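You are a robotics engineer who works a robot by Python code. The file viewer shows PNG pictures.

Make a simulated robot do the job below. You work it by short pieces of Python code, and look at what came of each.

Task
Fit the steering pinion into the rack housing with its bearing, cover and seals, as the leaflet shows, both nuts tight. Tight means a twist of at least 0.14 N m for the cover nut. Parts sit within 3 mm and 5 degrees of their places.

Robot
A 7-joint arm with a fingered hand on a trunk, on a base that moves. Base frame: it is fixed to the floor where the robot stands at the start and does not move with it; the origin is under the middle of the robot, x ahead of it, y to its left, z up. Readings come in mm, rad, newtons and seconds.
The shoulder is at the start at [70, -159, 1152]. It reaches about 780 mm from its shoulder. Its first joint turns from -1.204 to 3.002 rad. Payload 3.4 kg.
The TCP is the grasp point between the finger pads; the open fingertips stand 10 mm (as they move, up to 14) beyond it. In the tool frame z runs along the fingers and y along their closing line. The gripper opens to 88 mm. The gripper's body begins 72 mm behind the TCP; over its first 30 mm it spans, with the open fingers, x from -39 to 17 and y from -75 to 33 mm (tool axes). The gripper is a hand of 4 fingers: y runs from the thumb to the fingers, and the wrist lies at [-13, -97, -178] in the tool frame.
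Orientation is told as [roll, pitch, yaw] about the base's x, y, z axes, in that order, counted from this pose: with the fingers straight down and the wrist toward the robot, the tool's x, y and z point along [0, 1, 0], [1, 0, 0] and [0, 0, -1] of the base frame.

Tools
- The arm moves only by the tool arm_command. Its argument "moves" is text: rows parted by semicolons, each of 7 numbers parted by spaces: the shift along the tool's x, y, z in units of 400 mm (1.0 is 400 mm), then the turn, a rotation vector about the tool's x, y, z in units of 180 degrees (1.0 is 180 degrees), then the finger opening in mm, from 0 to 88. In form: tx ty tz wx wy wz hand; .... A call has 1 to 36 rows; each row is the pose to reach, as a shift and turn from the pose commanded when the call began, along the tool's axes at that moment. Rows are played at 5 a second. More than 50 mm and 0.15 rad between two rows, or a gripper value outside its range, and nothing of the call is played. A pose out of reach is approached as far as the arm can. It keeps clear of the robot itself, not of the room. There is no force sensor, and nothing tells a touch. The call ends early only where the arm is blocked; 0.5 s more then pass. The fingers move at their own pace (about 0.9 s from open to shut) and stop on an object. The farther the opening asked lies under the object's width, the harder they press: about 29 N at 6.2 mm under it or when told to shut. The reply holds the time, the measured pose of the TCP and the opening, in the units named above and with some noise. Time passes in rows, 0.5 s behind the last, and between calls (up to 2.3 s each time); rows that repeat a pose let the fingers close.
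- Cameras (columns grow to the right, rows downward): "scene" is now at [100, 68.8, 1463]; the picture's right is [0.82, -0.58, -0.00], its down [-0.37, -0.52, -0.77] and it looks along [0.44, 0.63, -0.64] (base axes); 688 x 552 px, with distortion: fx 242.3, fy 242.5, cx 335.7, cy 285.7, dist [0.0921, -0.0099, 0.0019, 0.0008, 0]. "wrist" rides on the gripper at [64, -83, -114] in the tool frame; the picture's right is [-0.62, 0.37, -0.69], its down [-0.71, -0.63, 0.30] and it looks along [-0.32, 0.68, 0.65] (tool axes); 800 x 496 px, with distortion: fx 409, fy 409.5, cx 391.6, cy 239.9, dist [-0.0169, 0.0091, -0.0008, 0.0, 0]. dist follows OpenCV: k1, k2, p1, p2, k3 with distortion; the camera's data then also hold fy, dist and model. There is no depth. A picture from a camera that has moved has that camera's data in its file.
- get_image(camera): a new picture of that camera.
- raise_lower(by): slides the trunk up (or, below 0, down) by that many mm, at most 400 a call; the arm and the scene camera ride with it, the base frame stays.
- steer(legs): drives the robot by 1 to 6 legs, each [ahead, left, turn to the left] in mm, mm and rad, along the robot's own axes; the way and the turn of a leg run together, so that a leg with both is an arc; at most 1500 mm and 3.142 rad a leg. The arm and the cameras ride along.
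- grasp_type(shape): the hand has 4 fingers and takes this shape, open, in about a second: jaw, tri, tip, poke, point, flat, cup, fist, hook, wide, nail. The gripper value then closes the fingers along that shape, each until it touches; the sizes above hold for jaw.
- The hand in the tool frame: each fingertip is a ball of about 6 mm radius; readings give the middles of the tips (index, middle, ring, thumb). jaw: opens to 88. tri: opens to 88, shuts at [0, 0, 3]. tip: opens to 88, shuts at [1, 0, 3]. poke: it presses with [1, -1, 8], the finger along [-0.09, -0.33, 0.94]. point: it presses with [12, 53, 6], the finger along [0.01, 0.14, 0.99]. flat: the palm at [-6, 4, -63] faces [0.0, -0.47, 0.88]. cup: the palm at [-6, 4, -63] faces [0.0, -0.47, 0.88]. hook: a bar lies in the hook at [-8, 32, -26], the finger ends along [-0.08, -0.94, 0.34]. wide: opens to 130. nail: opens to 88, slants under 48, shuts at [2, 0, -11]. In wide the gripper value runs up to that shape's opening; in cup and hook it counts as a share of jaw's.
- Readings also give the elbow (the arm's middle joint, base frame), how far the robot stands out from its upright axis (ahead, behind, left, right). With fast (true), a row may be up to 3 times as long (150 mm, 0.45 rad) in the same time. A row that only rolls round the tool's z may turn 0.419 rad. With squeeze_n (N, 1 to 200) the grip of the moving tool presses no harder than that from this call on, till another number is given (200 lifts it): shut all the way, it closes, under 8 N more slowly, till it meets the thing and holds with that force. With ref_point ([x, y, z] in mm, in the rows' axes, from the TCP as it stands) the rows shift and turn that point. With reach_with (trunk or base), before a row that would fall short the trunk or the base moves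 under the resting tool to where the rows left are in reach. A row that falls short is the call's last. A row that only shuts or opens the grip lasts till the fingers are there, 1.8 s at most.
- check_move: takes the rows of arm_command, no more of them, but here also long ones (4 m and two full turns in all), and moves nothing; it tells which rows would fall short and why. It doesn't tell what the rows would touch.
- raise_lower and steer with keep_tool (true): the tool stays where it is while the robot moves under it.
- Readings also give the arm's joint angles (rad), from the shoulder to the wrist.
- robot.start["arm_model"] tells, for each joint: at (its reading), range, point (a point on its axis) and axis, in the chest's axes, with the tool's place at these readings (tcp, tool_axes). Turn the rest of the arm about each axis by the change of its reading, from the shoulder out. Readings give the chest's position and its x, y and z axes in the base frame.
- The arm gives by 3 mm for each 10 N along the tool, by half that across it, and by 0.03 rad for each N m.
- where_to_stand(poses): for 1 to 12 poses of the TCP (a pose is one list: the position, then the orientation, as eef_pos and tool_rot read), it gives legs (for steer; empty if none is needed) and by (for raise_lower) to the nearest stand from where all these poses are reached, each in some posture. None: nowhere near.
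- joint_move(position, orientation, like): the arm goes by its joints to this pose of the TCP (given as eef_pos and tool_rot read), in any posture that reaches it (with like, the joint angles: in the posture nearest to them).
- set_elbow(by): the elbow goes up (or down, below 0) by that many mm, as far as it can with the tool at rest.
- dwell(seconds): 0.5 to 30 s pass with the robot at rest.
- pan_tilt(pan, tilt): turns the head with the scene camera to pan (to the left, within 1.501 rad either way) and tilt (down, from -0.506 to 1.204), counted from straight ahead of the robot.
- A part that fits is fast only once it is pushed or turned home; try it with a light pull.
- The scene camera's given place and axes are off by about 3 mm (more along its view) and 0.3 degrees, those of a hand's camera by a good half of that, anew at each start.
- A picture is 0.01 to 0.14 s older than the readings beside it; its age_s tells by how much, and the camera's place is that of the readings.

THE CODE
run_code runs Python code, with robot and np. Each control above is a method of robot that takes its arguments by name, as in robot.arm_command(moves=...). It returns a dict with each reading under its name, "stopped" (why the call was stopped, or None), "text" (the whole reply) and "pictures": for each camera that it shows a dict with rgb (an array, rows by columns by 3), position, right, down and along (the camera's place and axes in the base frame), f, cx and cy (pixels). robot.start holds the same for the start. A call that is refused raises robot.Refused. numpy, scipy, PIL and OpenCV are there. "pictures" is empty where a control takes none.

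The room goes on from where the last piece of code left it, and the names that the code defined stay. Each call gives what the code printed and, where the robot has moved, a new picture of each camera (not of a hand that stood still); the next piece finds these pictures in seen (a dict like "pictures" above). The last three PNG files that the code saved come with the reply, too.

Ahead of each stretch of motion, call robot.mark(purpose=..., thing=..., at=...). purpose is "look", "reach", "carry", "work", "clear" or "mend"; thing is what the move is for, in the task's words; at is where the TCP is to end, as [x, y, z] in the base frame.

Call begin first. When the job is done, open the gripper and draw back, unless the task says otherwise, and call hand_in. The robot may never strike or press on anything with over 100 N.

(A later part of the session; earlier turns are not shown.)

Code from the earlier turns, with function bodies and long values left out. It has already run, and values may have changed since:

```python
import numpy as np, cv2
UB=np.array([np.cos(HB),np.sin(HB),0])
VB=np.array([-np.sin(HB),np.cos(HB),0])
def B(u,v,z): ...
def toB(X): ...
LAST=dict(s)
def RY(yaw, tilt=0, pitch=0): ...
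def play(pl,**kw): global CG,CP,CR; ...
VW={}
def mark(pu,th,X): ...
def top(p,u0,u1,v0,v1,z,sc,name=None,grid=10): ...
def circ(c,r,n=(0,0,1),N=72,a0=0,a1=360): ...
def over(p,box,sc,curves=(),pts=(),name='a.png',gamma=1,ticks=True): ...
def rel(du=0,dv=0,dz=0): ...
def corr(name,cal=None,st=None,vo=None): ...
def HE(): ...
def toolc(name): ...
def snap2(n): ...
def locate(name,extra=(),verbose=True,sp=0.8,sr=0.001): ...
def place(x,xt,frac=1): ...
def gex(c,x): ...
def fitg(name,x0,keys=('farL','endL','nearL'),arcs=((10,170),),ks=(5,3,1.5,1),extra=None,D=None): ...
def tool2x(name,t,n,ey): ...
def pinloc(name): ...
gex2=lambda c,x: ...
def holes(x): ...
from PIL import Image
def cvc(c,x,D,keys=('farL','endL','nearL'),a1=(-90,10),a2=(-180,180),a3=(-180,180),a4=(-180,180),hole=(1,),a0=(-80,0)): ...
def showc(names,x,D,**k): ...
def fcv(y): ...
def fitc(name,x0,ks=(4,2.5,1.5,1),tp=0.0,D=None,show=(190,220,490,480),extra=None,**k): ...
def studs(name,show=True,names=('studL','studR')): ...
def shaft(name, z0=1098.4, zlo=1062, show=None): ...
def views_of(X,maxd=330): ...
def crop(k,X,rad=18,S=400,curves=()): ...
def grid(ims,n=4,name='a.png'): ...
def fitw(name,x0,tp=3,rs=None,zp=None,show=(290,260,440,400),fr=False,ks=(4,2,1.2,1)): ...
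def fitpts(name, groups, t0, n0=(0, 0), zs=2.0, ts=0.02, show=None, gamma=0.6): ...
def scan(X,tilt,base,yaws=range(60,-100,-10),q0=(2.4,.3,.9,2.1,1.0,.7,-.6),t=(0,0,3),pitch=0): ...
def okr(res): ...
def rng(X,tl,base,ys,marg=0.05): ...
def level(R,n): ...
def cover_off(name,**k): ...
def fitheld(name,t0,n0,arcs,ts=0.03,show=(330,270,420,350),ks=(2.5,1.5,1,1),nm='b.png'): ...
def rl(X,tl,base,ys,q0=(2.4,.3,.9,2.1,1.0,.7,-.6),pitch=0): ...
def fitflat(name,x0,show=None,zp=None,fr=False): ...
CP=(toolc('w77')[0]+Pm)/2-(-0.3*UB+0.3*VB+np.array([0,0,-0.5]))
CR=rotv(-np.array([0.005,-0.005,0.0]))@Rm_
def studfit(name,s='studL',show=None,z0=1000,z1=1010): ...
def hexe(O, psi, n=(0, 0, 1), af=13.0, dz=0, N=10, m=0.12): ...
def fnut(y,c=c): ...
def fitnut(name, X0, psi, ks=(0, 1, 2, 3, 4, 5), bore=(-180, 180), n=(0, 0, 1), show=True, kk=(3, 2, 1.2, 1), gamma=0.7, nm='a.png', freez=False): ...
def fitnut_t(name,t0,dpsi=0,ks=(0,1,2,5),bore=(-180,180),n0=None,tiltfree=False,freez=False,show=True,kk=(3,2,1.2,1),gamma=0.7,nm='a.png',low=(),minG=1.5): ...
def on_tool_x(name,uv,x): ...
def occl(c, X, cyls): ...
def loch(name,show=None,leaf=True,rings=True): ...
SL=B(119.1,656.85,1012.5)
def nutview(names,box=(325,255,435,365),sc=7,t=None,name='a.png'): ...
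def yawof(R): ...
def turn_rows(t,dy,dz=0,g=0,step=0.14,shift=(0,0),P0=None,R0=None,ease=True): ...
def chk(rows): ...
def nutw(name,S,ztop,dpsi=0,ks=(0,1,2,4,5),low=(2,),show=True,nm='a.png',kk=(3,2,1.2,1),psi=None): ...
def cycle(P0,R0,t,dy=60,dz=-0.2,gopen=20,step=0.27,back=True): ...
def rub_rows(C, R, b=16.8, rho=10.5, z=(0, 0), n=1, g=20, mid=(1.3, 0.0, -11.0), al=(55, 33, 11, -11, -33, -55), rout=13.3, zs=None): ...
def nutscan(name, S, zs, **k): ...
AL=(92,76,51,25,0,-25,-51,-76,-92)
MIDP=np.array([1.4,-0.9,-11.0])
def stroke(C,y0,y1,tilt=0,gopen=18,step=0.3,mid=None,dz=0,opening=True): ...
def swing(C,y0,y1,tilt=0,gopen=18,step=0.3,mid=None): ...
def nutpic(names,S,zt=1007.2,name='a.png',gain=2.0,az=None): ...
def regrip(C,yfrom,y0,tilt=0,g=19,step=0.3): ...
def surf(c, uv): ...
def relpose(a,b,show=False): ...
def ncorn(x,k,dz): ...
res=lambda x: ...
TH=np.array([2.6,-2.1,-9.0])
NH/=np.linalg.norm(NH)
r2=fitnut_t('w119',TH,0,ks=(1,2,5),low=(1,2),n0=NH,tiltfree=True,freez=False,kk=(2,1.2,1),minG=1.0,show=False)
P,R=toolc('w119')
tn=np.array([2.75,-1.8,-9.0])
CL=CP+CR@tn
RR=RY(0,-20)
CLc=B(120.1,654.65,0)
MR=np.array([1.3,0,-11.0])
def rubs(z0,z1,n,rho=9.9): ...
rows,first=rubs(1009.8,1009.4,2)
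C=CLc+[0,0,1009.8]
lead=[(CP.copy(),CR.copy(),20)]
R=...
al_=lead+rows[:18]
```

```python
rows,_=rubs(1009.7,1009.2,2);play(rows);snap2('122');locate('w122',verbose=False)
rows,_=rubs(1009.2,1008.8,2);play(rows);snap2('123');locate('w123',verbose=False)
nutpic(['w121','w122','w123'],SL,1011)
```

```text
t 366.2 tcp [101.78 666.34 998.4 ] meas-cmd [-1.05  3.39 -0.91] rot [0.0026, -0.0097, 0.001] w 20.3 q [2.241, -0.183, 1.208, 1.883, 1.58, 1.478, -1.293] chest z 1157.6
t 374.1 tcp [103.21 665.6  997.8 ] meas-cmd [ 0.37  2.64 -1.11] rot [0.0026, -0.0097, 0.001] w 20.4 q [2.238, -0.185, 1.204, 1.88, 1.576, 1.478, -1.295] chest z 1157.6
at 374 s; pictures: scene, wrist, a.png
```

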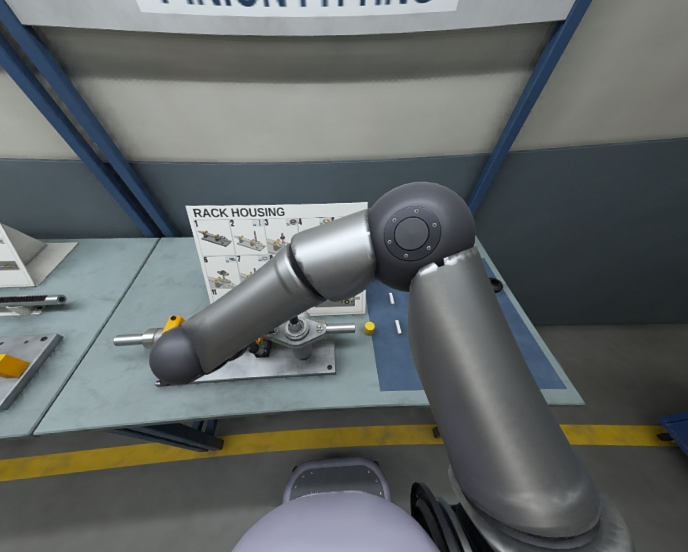

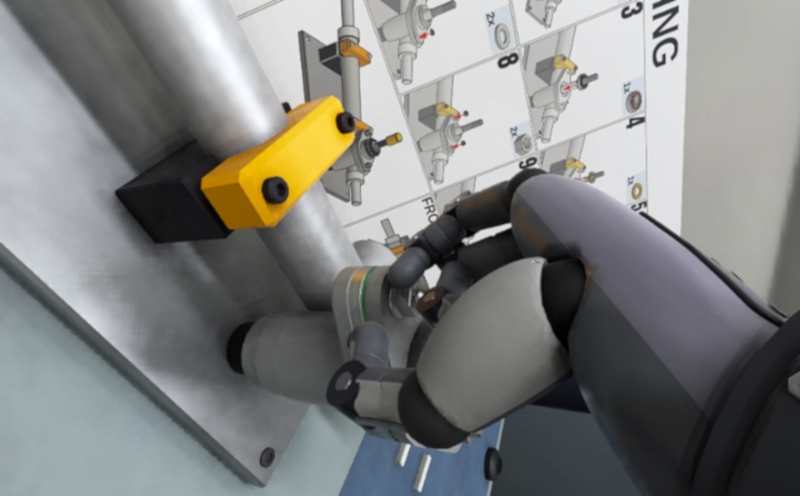

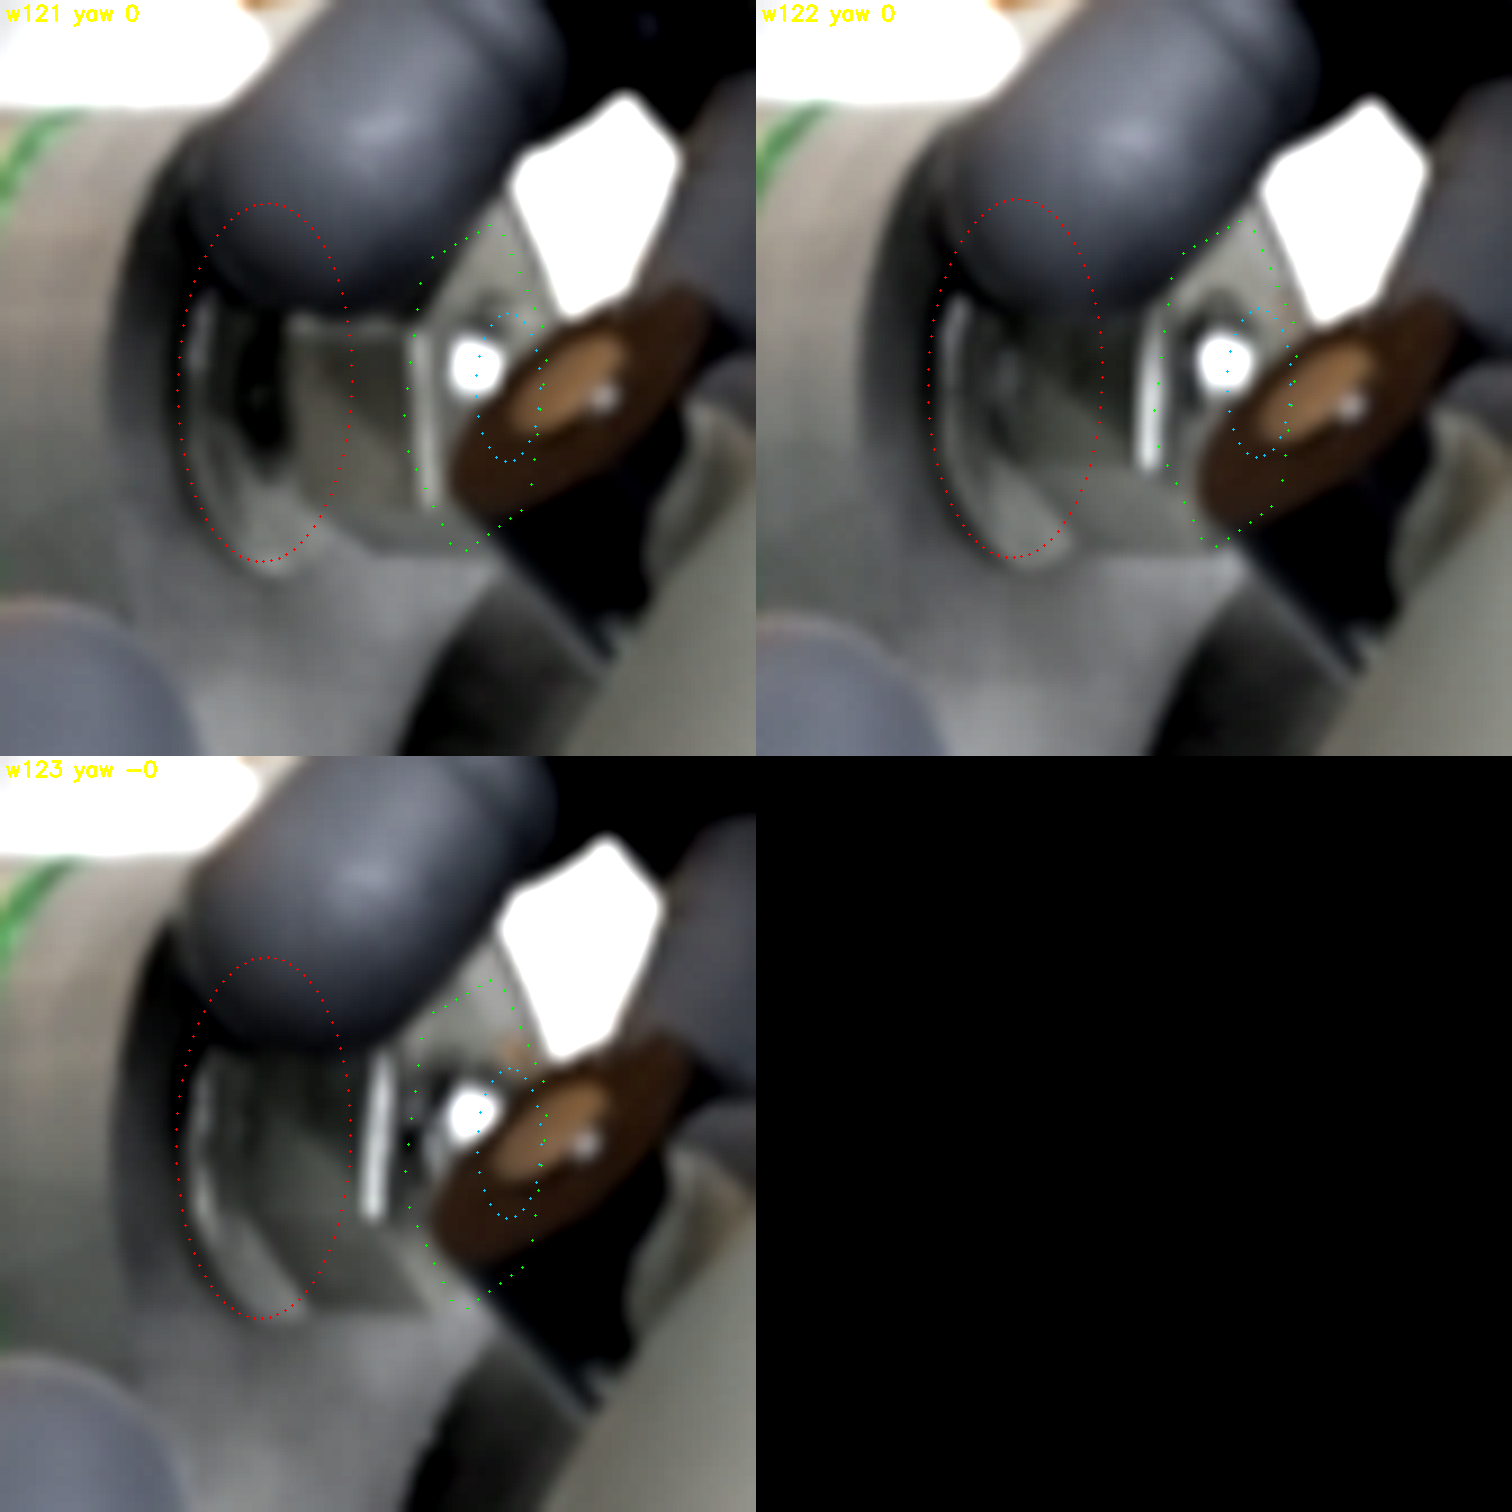

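```python
rows,_=rubs(1008.6,1008.3,2);play(rows);snap2('124');locate('w124',verbose=False)
nutpic(['w121','w122','w123','w124'],SL,1008.0)
```

```text
t 381.8 tcp [103.21 665.6  997.5 ] meas-cmd [ 0.37  2.64 -0.91] rot [0.0033, -0.0116, 0.001] w 19.4 q [2.236, -0.188, 1.204, 1.873, 1.574, 1.478, -1.297] chest z 1158.1
at 382 s; pictures: scene, wrist, a.png
```

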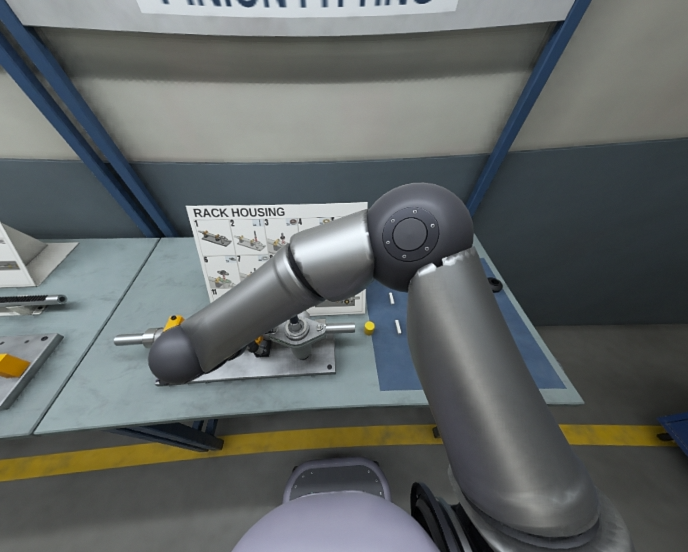

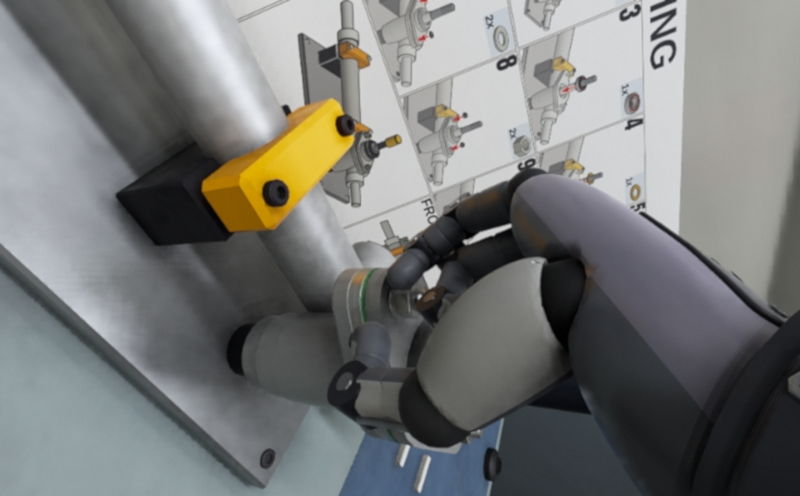

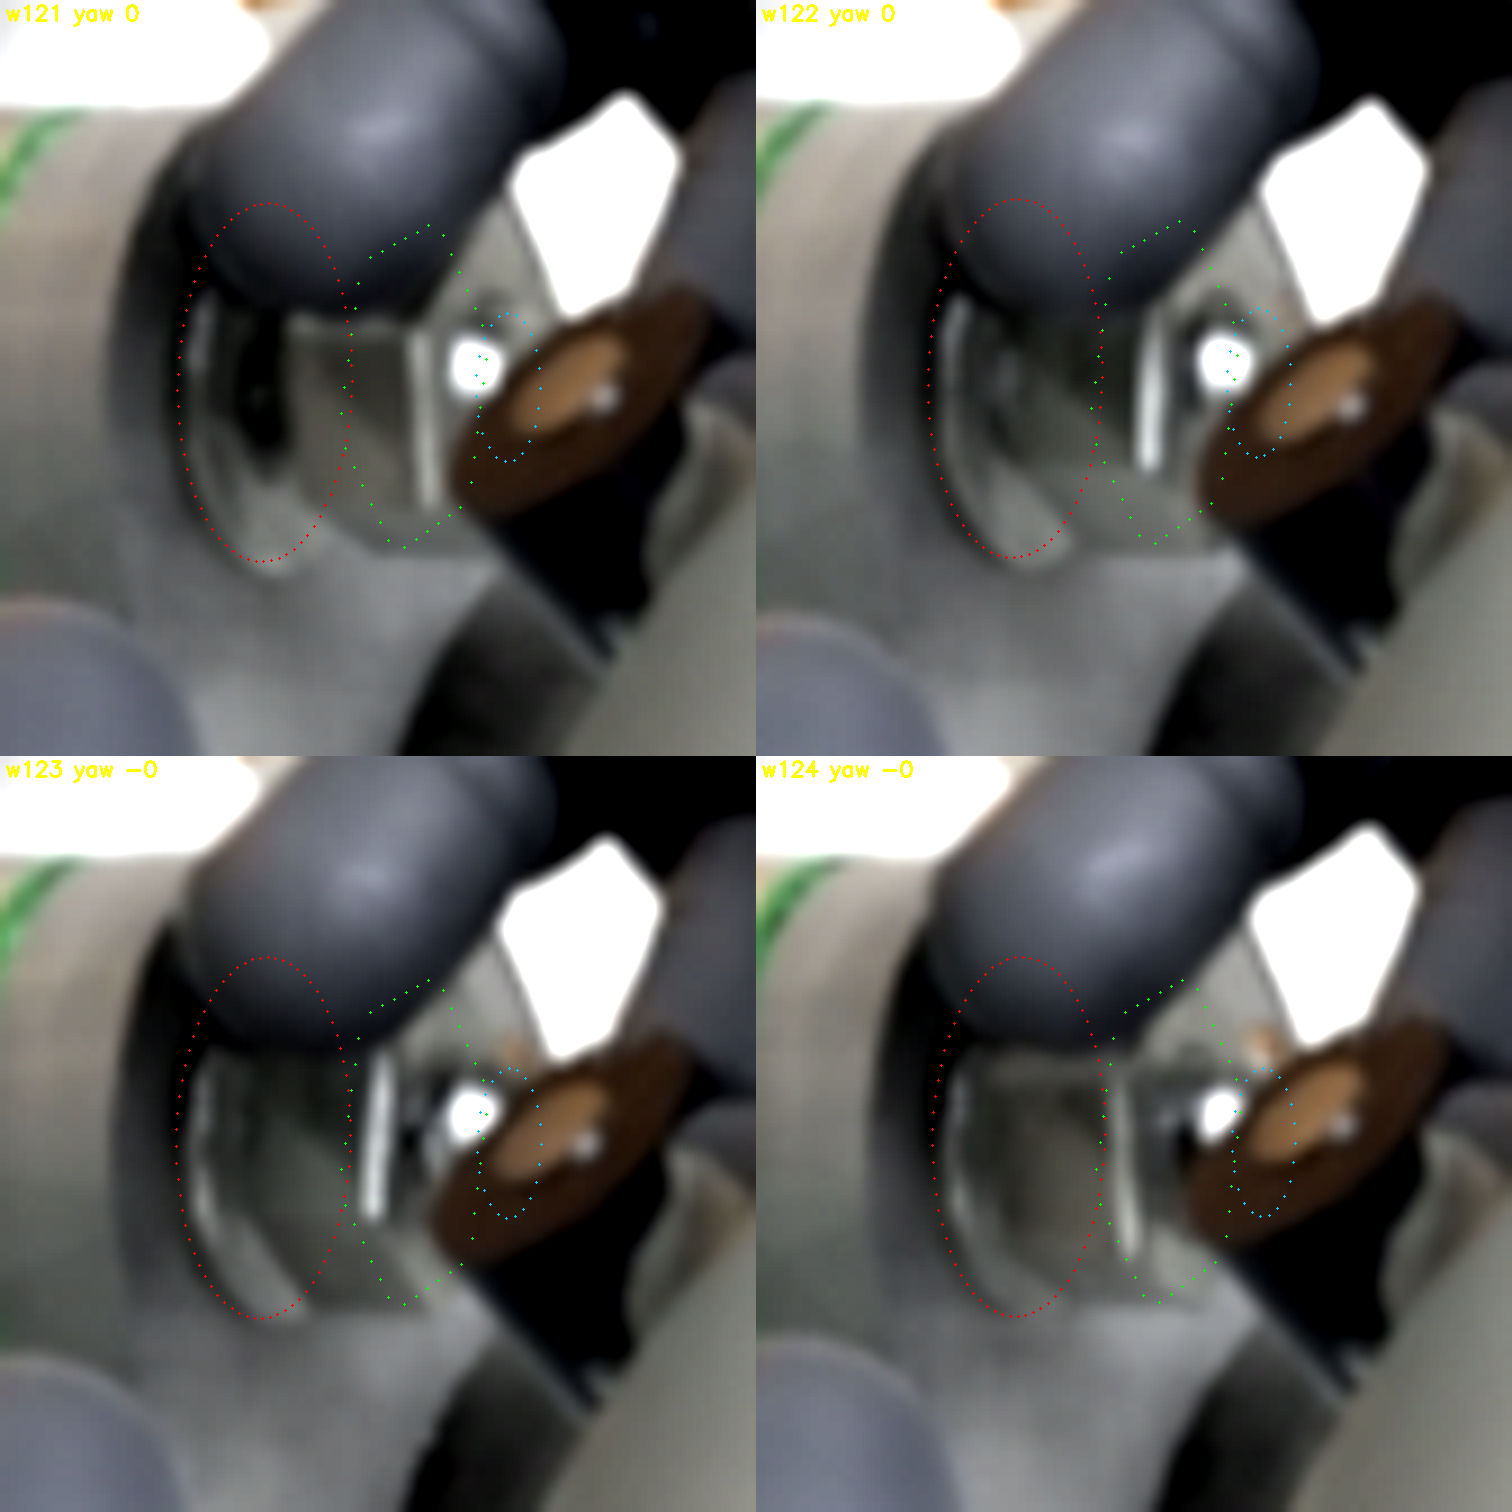

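```python
rows,_=rubs(1008.4,1008.2,2,rho=9.3);play(rows);snap2('125');locate('w125',verbose=False)
nutpic(['w124','w125'],SL,1007.5)
```

```text
t 390.1 tcp [103.02 664.81 996.9 ] meas-cmd [ 0.19  1.86 -1.41] rot [0.0019, -0.0078, 0.001] w 19.7 q [2.236, -0.185, 1.206, 1.881, 1.576, 1.48, -1.293] chest z 1157.9
at 390 s; pictures: scene, wrist, a.png
```

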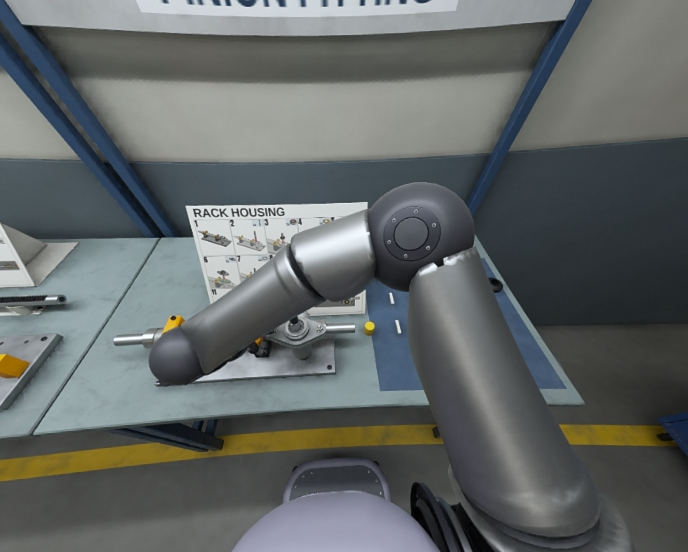

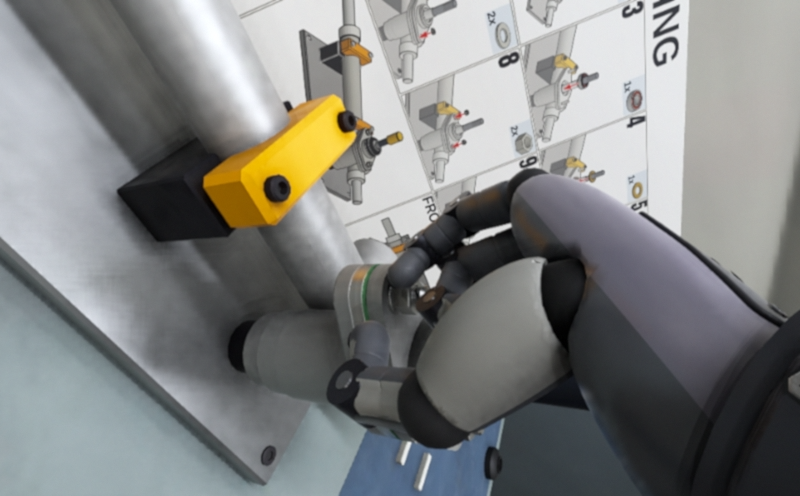

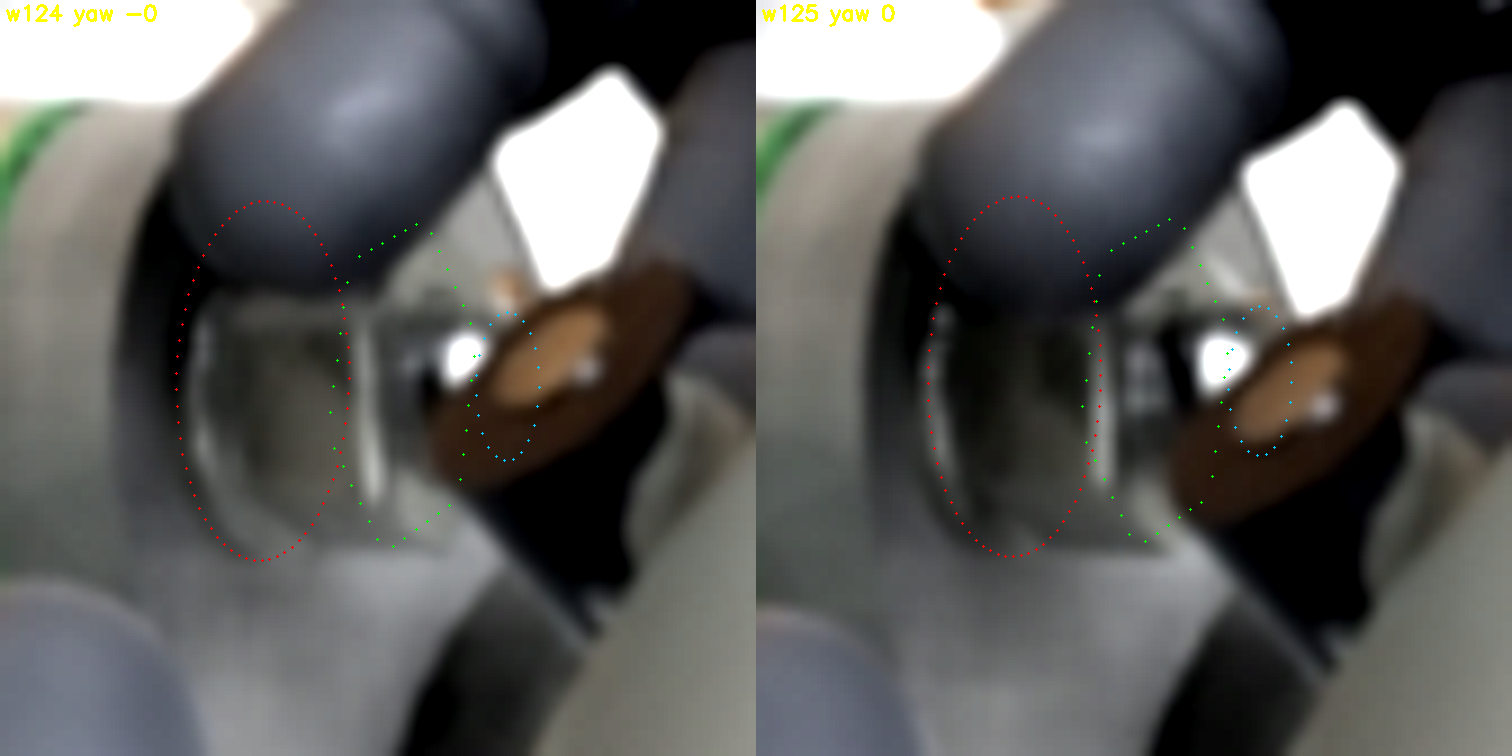

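```python
rows,_=rubs(1008.1,1007.9,2,rho=9.2);play(rows);snap2('126');locate('w126',verbose=False)
nutpic(['w124','w125','w126'],SL,1006.7)
```

```text
t 397.9 tcp [103.05 664.59 997.  ] meas-cmd [ 0.21  1.63 -1.01] rot [0.0026, -0.0097, 0.001] w 21.1 q [2.238, -0.183, 1.206, 1.887, 1.573, 1.48, -1.29] chest z 1158.0
at 398 s; pictures: scene, wrist, a.png
```

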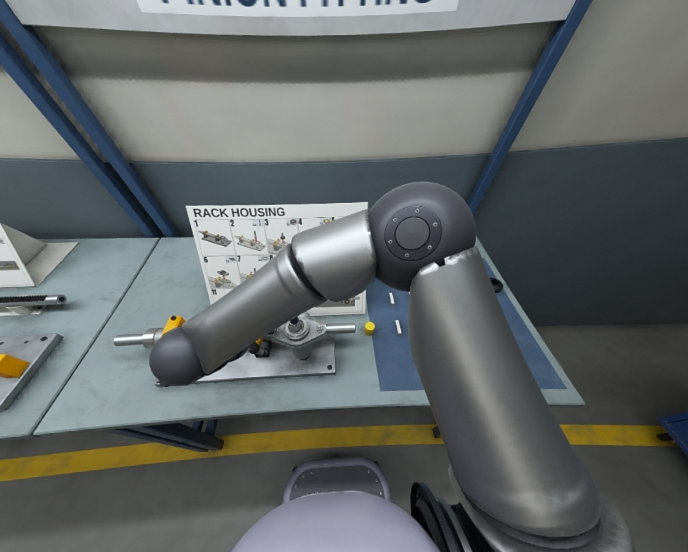

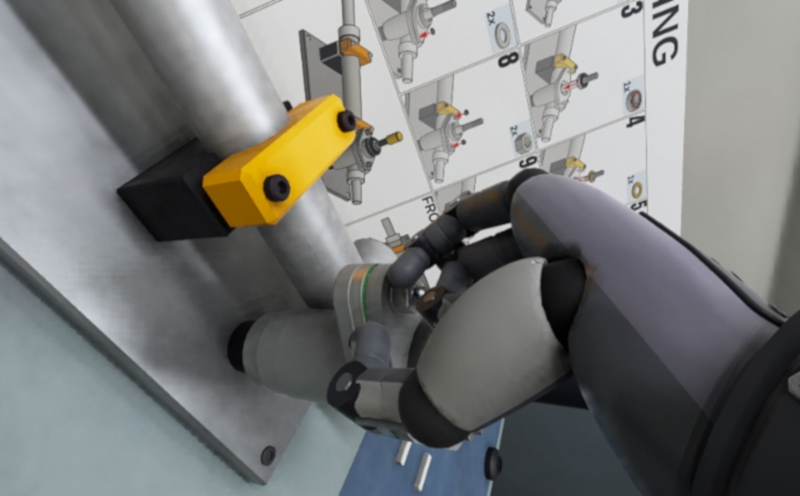

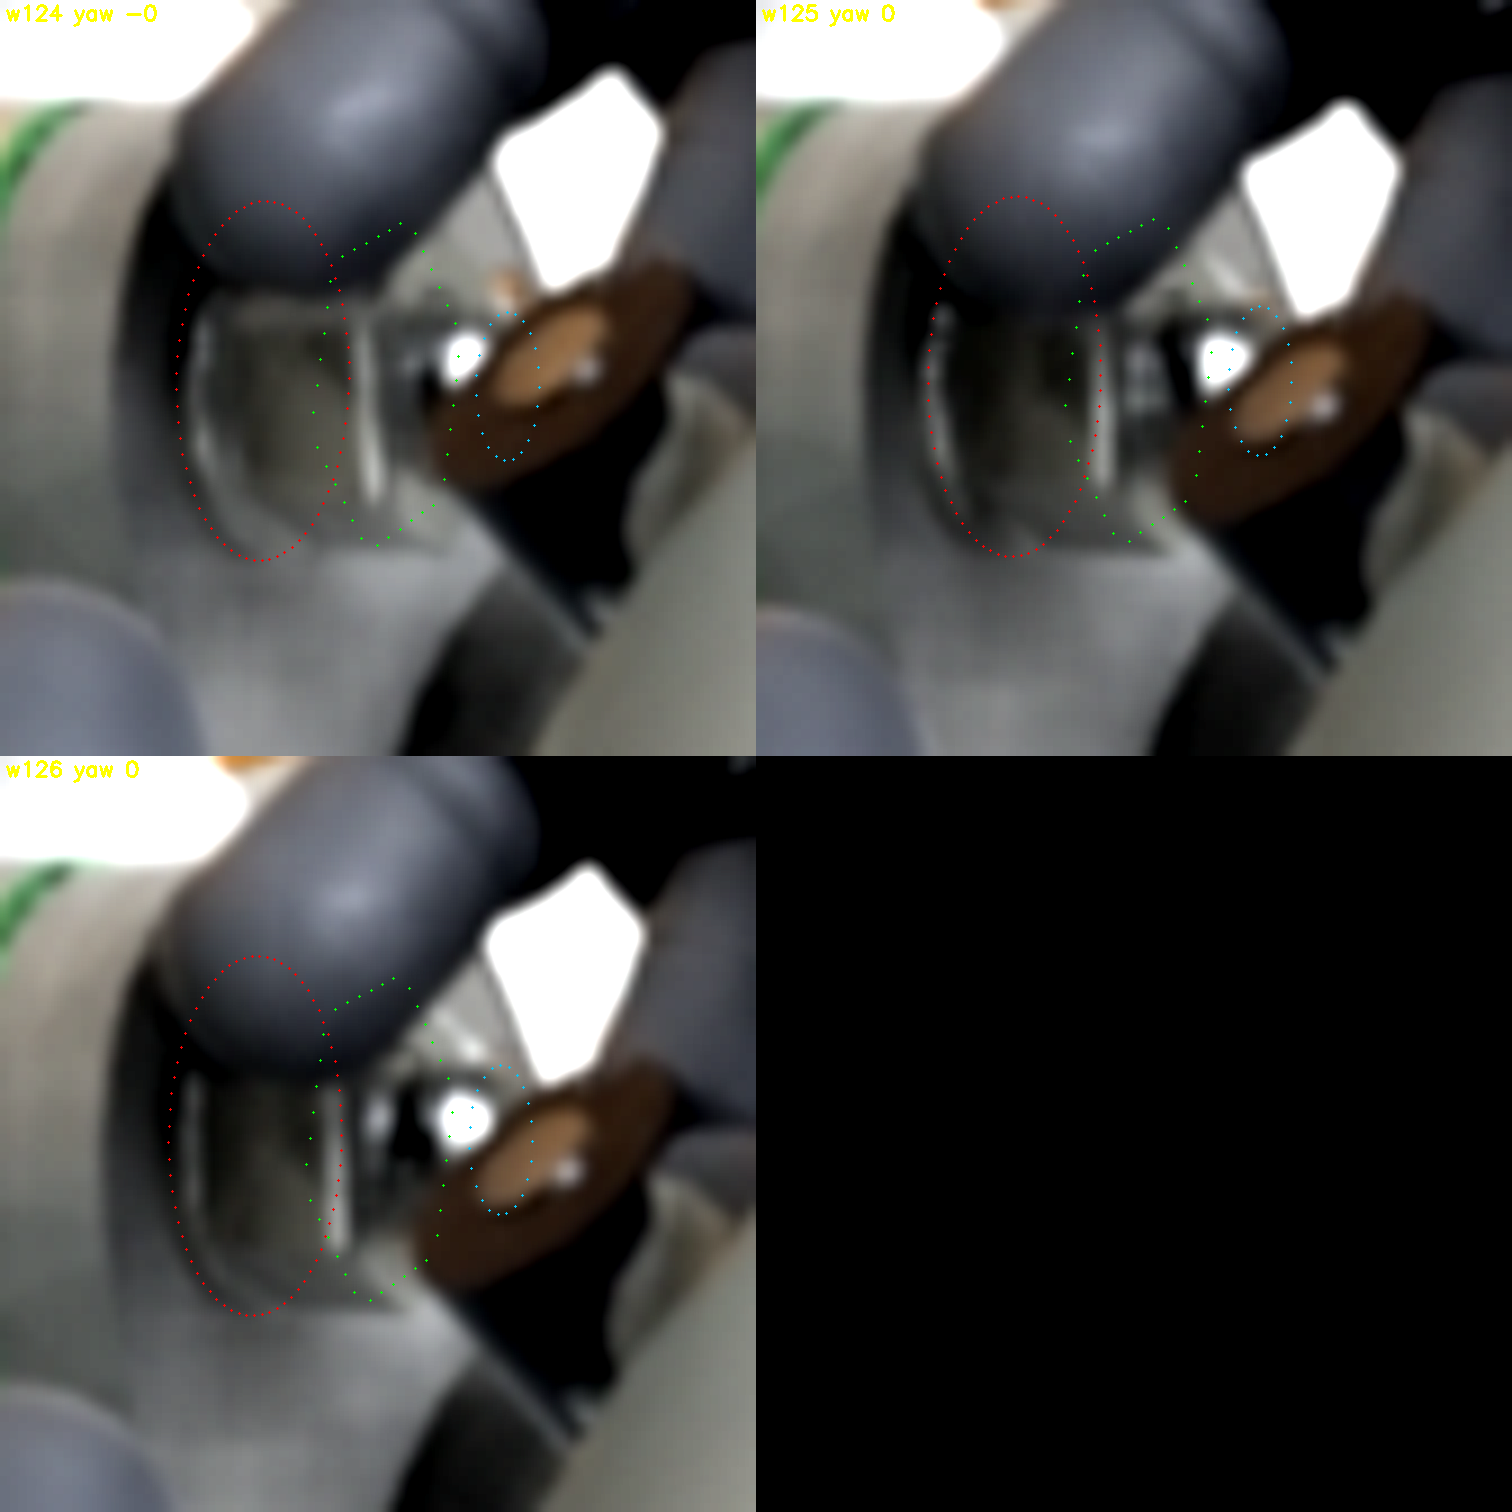

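```python
CS=CLc+[0,0,1007.3];TL=-25
lead=[(CLc+[0,0,1008]+13.5*VB-6*UB-RR@MR,RR,20)]
R=RY(4,-21);lead.append((CLc+[0,0,1008]+9*VB-R@MIDP,R,20))
R=RY(11,-23);lead.append((CLc+[0,0,1007.8]+3*VB-R@MIDP,R,20))
R=RY(18,TL);lead.append((CS-R@MIDP,R,20))
lead+=turn_rows(MIDP,37,0,19,0.14,P0=CS-R@MIDP,R0=R)
st=stroke(CS,55,-40,tilt=TL,gopen=19,step=0.14,opening=False)
print(len(lead),len(st));chk(lead+st)
mark('work','second nut',st[-1][0])
play(lead);snap2('127');loch('w127');print(LAST['fingertips']);nutpic(['w127'],SL,1007.2)
```

```text
10 14
24 every row is in reach
t 400.7 tcp [122.08 655.25 999.3 ] meas-cmd [-3.38  3.26  1.38] rot [-0.0017, -0.0106, 0.0001] w 20.1 q [2.272, 0.145, 1.101, 2.213, 1.072, 0.963, -1.918] chest z 1156.9
loch w127 shift [ 0.18 -0.81  1.43] pts 90 tool [122.48 654.96 997.63] off [-2.98  2.96 -0.29]
[[1.7, 16.3, -10.6], [-7.1, -3.0, -39.6], [-21.3, -6.0, -46.9], [1.7, -16.2, -12.1]]
at 401 s; pictures: scene, wrist, a.png
```

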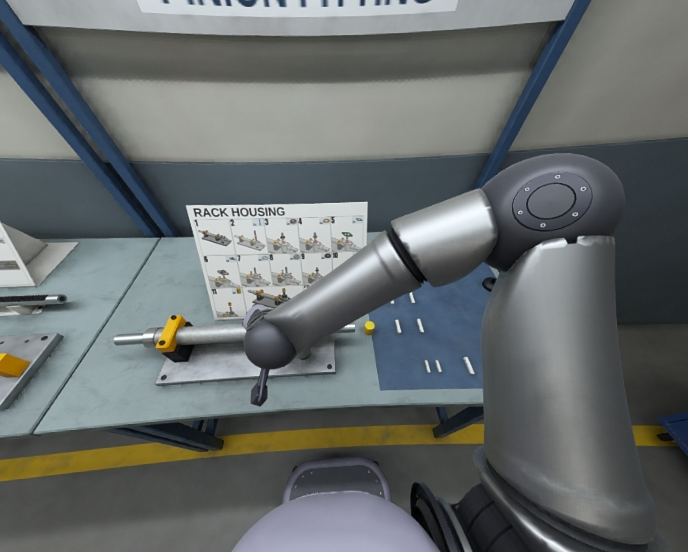

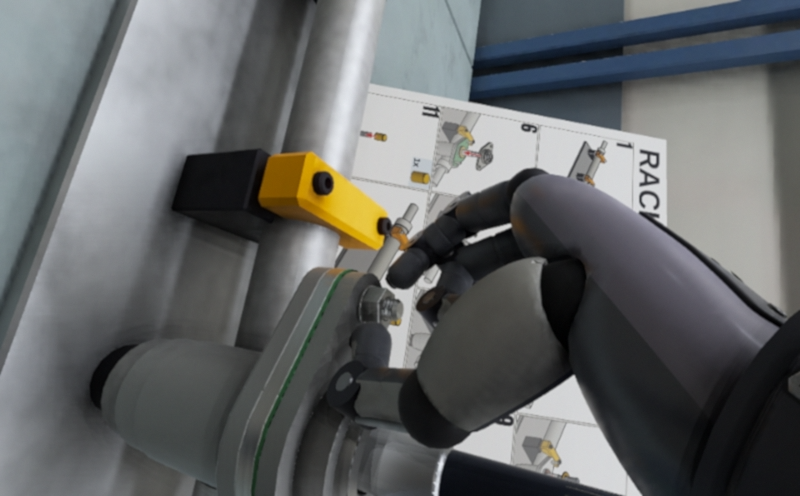

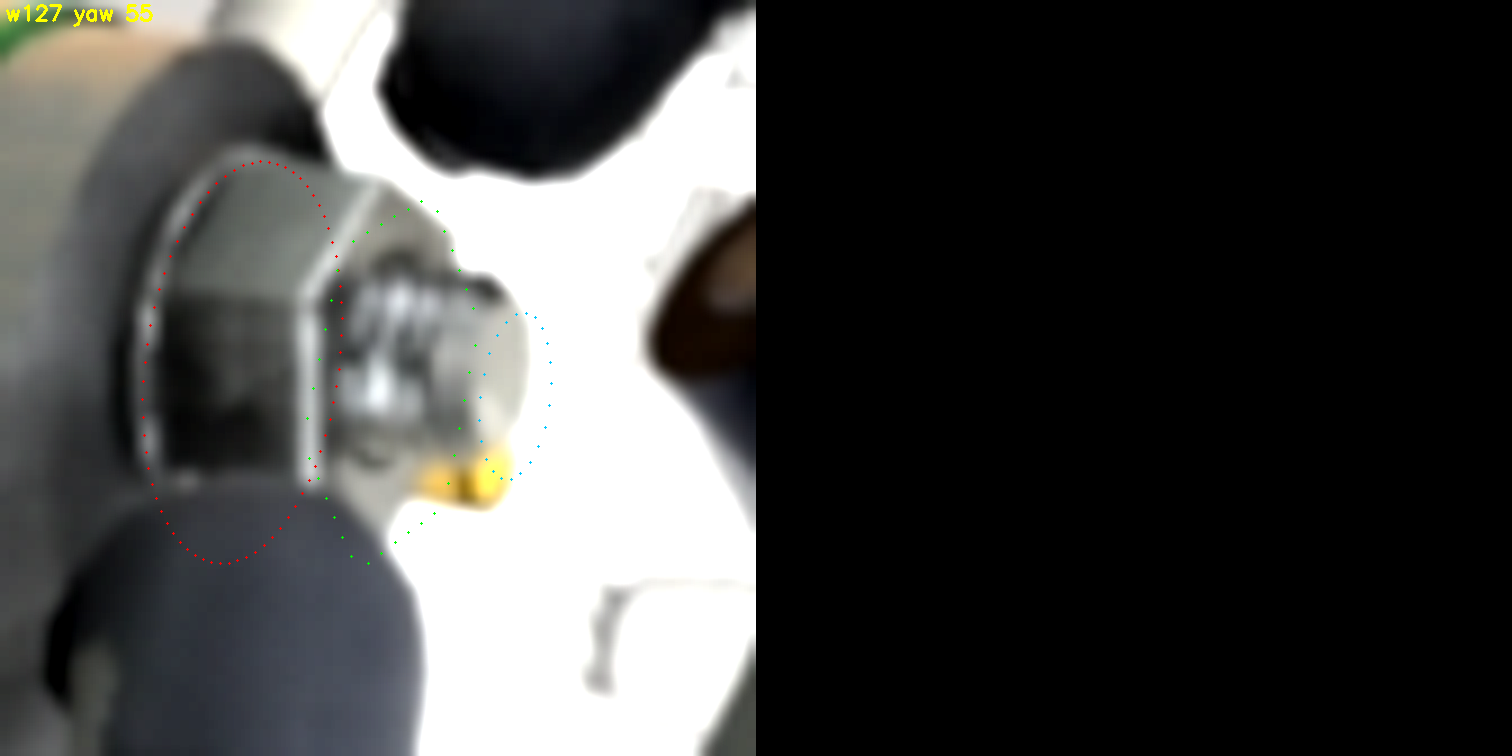

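```python
print('nut in tool',toolc('w127')[1].T@(np.r_[SL[:2],1006.5]-toolc('w127')[0]))
R=RY(47,TL);rows=[(CS-R@MIDP,R,19)]+stroke(CS,47,-15,tilt=TL,gopen=20,step=0.14,opening=False)
play(rows,squeeze_n=10);print(LAST['fingertips']);snap2('128');loch('w128');nutpic(['w127','w128'],SL,1006.7)
```

```text
nut in tool [-0.34 -0.42 -9.66]
t 403.9 tcp [118.36 650.98 998.4 ] meas-cmd [-1.08  2.28  0.48] rot [0.007, -0.0064, -0.0022] w 1.6 q [2.199, -0.246, 1.157, 1.693, 1.717, 1.625, -1.272] chest z 1159.0
[[6.5, 5.8, -9.3], [-7.1, -2.5, -50.3], [-21.0, -4.3, -55.6], [-0.9, -8.0, -12.5]]
loch w128 shift [ 0.26 -2.42 -0.27] pts 20 tool [118.36 652.7  999.25] off [-1.08  4.    1.32]
at 404 s; pictures: scene, wrist, a.png
```

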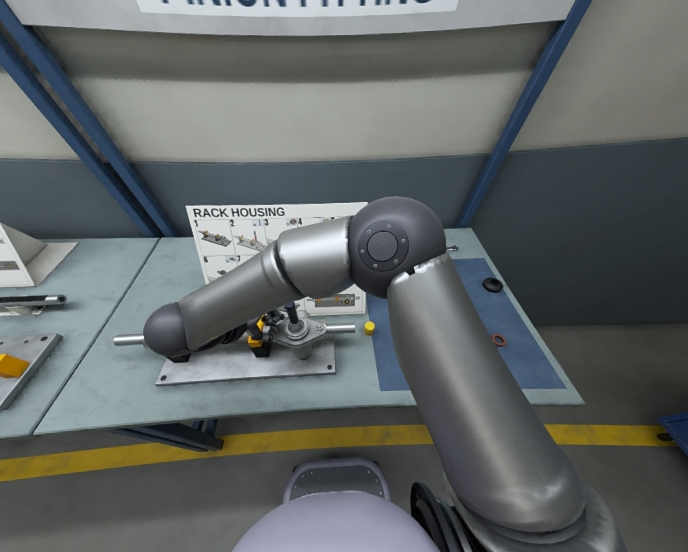

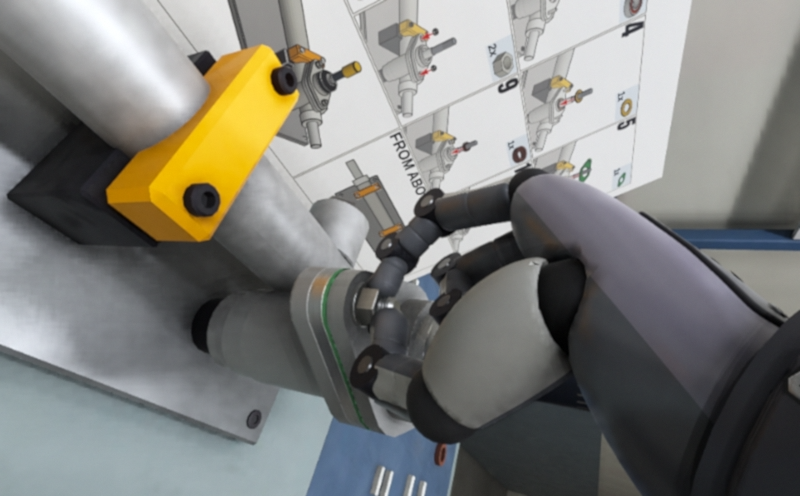

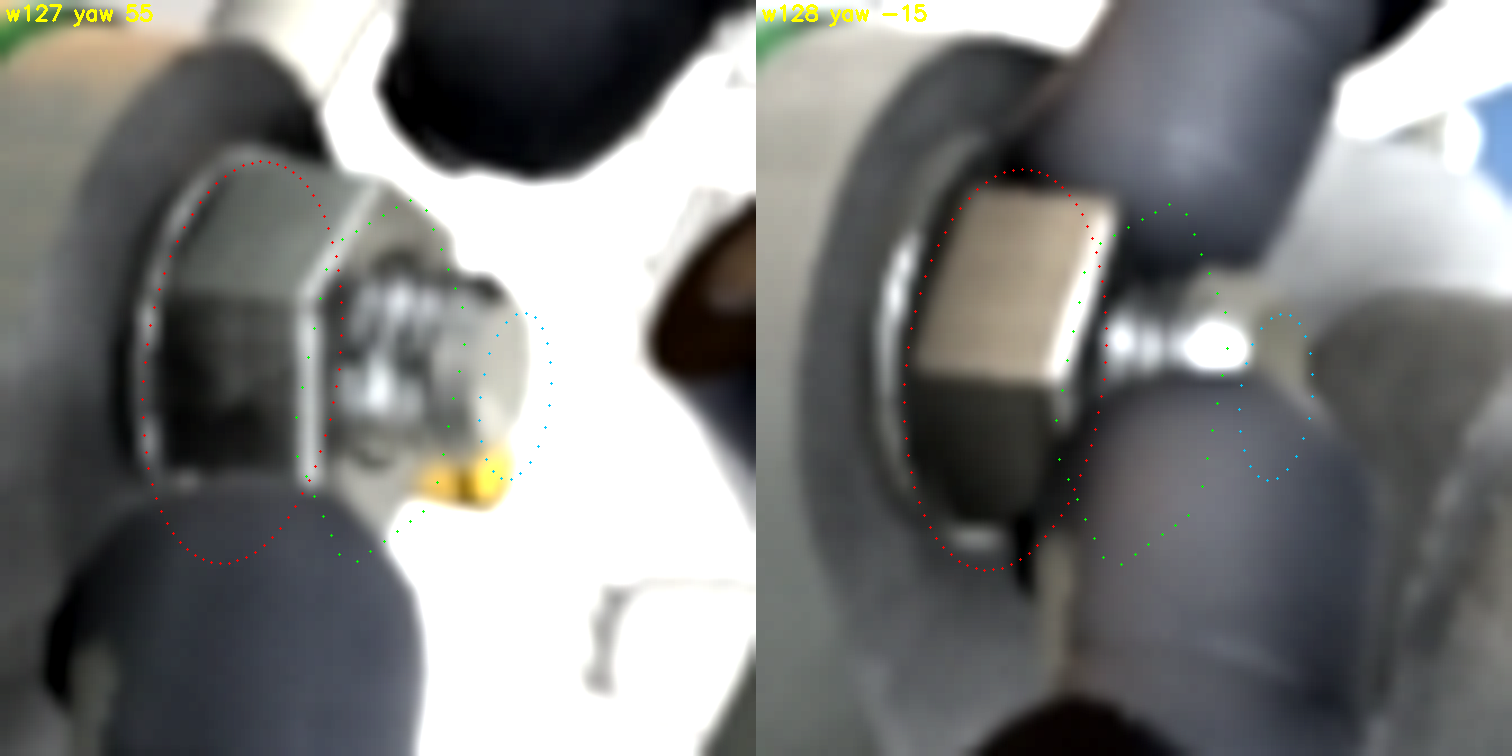

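```python
X=B(490,170,863);print(views_of(X,600));print(views_of(B(490,240,863),600))
ims=[]
for k in ('s72','s73','s113','s116'):
    im=top(corr(k),460,520,60,280,863,6);cv2.putText(im,k,(600,50),0,0.7,(255,255,0),2);ims.append(im)
grid(ims,1)
```

```text
[('w33', 208), ('w34', 208), ('w35', 208), ('w32', 222), ('w36', 224), ('w31', 273), ('w72', 283), ('w54', 360), ('w55', 360), ('w53', 372), ('w56', 376), ('w9', 413), ('w6', 418), ('w5', 419), ('w4', 420), ('w7', 422), ('w8', 431), ('w10', 431), ('w43', 434), ('w44', 434), ('w42', 448), ('w45', 450), ('w3', 462), ('w65', 528), ('w66', 528), ('w64', 532), ('w67', 534), ('w2', 594)]
[('w33', 178), ('w34', 178), ('w35', 179), ('w32', 195), ('w36', 197), ('w72', 244), ('w31', 247), ('w54', 336), ('w55', 337), ('w53', 350), ('w56', 354), ('w9', 376), ('w6', 381), ('w5', 382), ('w4', 383), ('w7', 384), ('w8', 396), ('w10', 396), ('w43', 414), ('w44', 414), ('w3', 428), ('w42', 429), ('w45', 432), ('w65', 501), ('w66', 501), ('w64', 506), ('w67', 507), ('w2', 562), ('w77', 585)]
at 404 s; pictures: a.png
```

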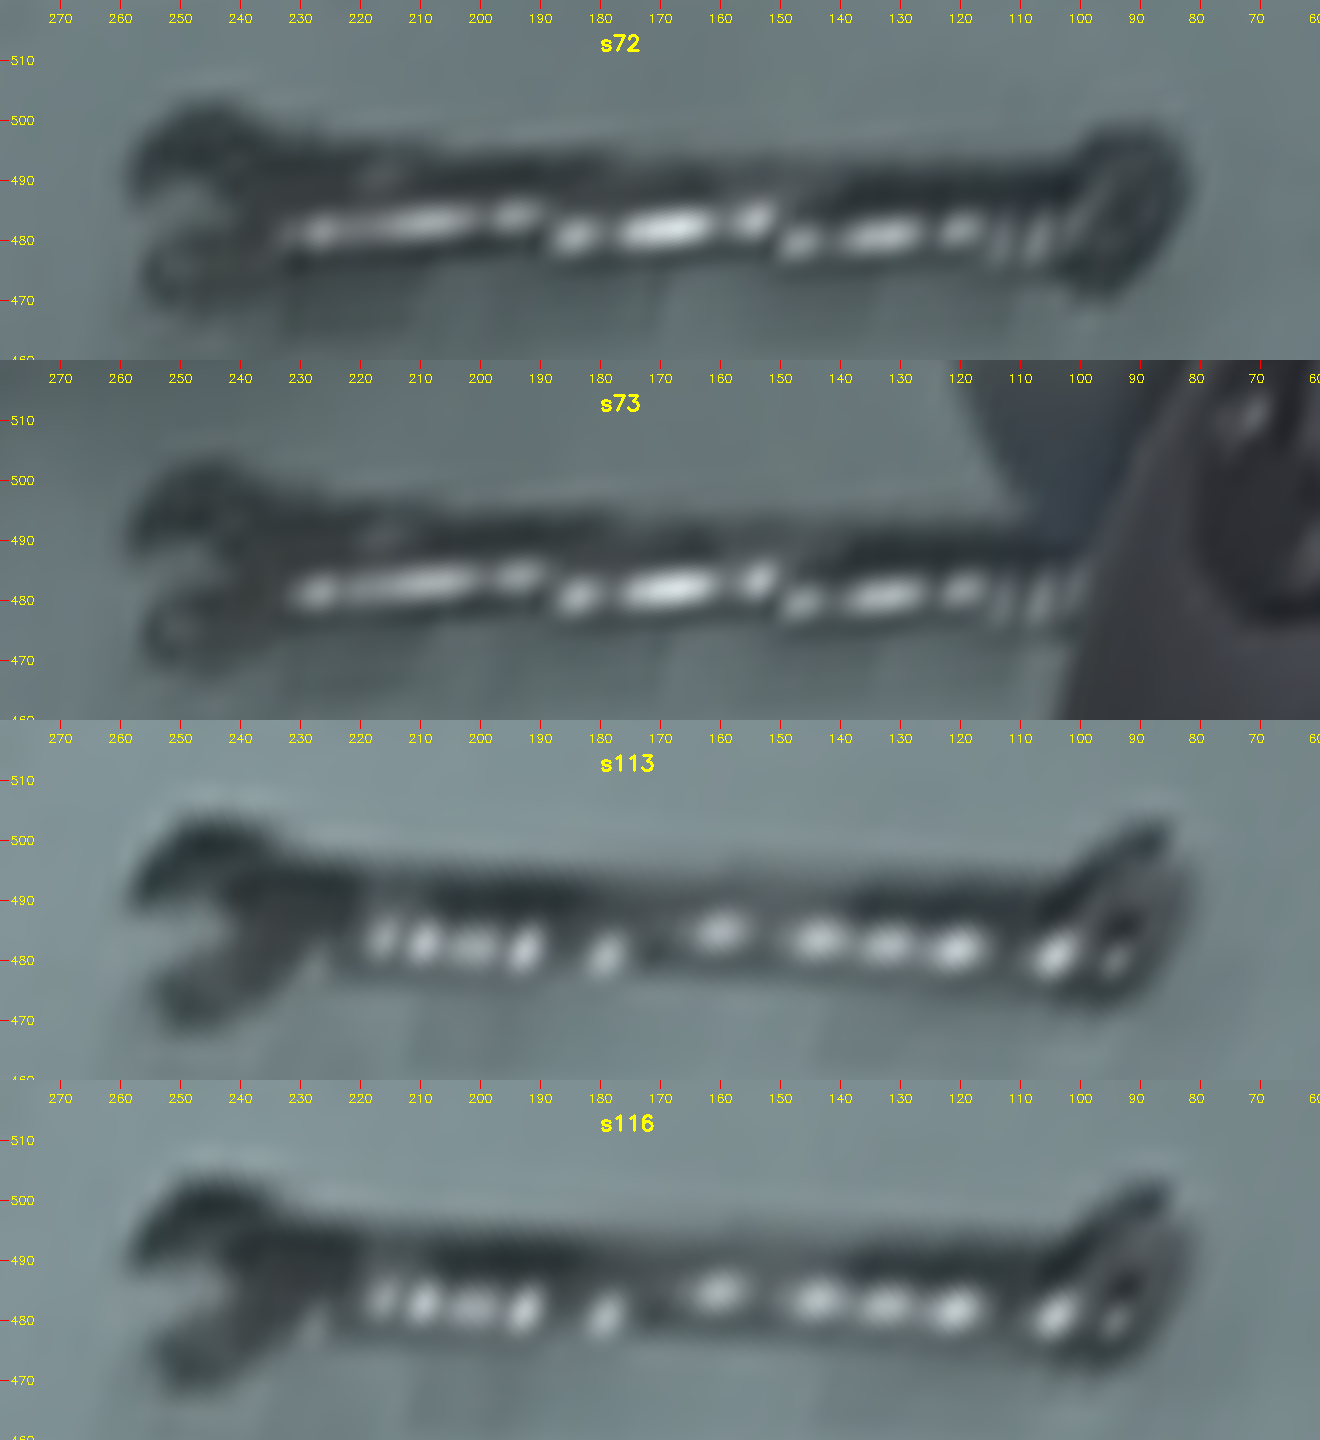

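```python
ims=[]
for k in ('w31','w33','w72','w54'):
    im=top(corr(k),460,520,60,280,864,6);cv2.putText(im,k,(600,50),0,0.7,(255,255,0),2);ims.append(im)
grid(ims,1)
Image.fromarray(VW['w33']['rgb']).resize((1600,992),Image.BICUBIC).save('b.png')
```

```text
at 404 s; pictures: a.png, b.png
```

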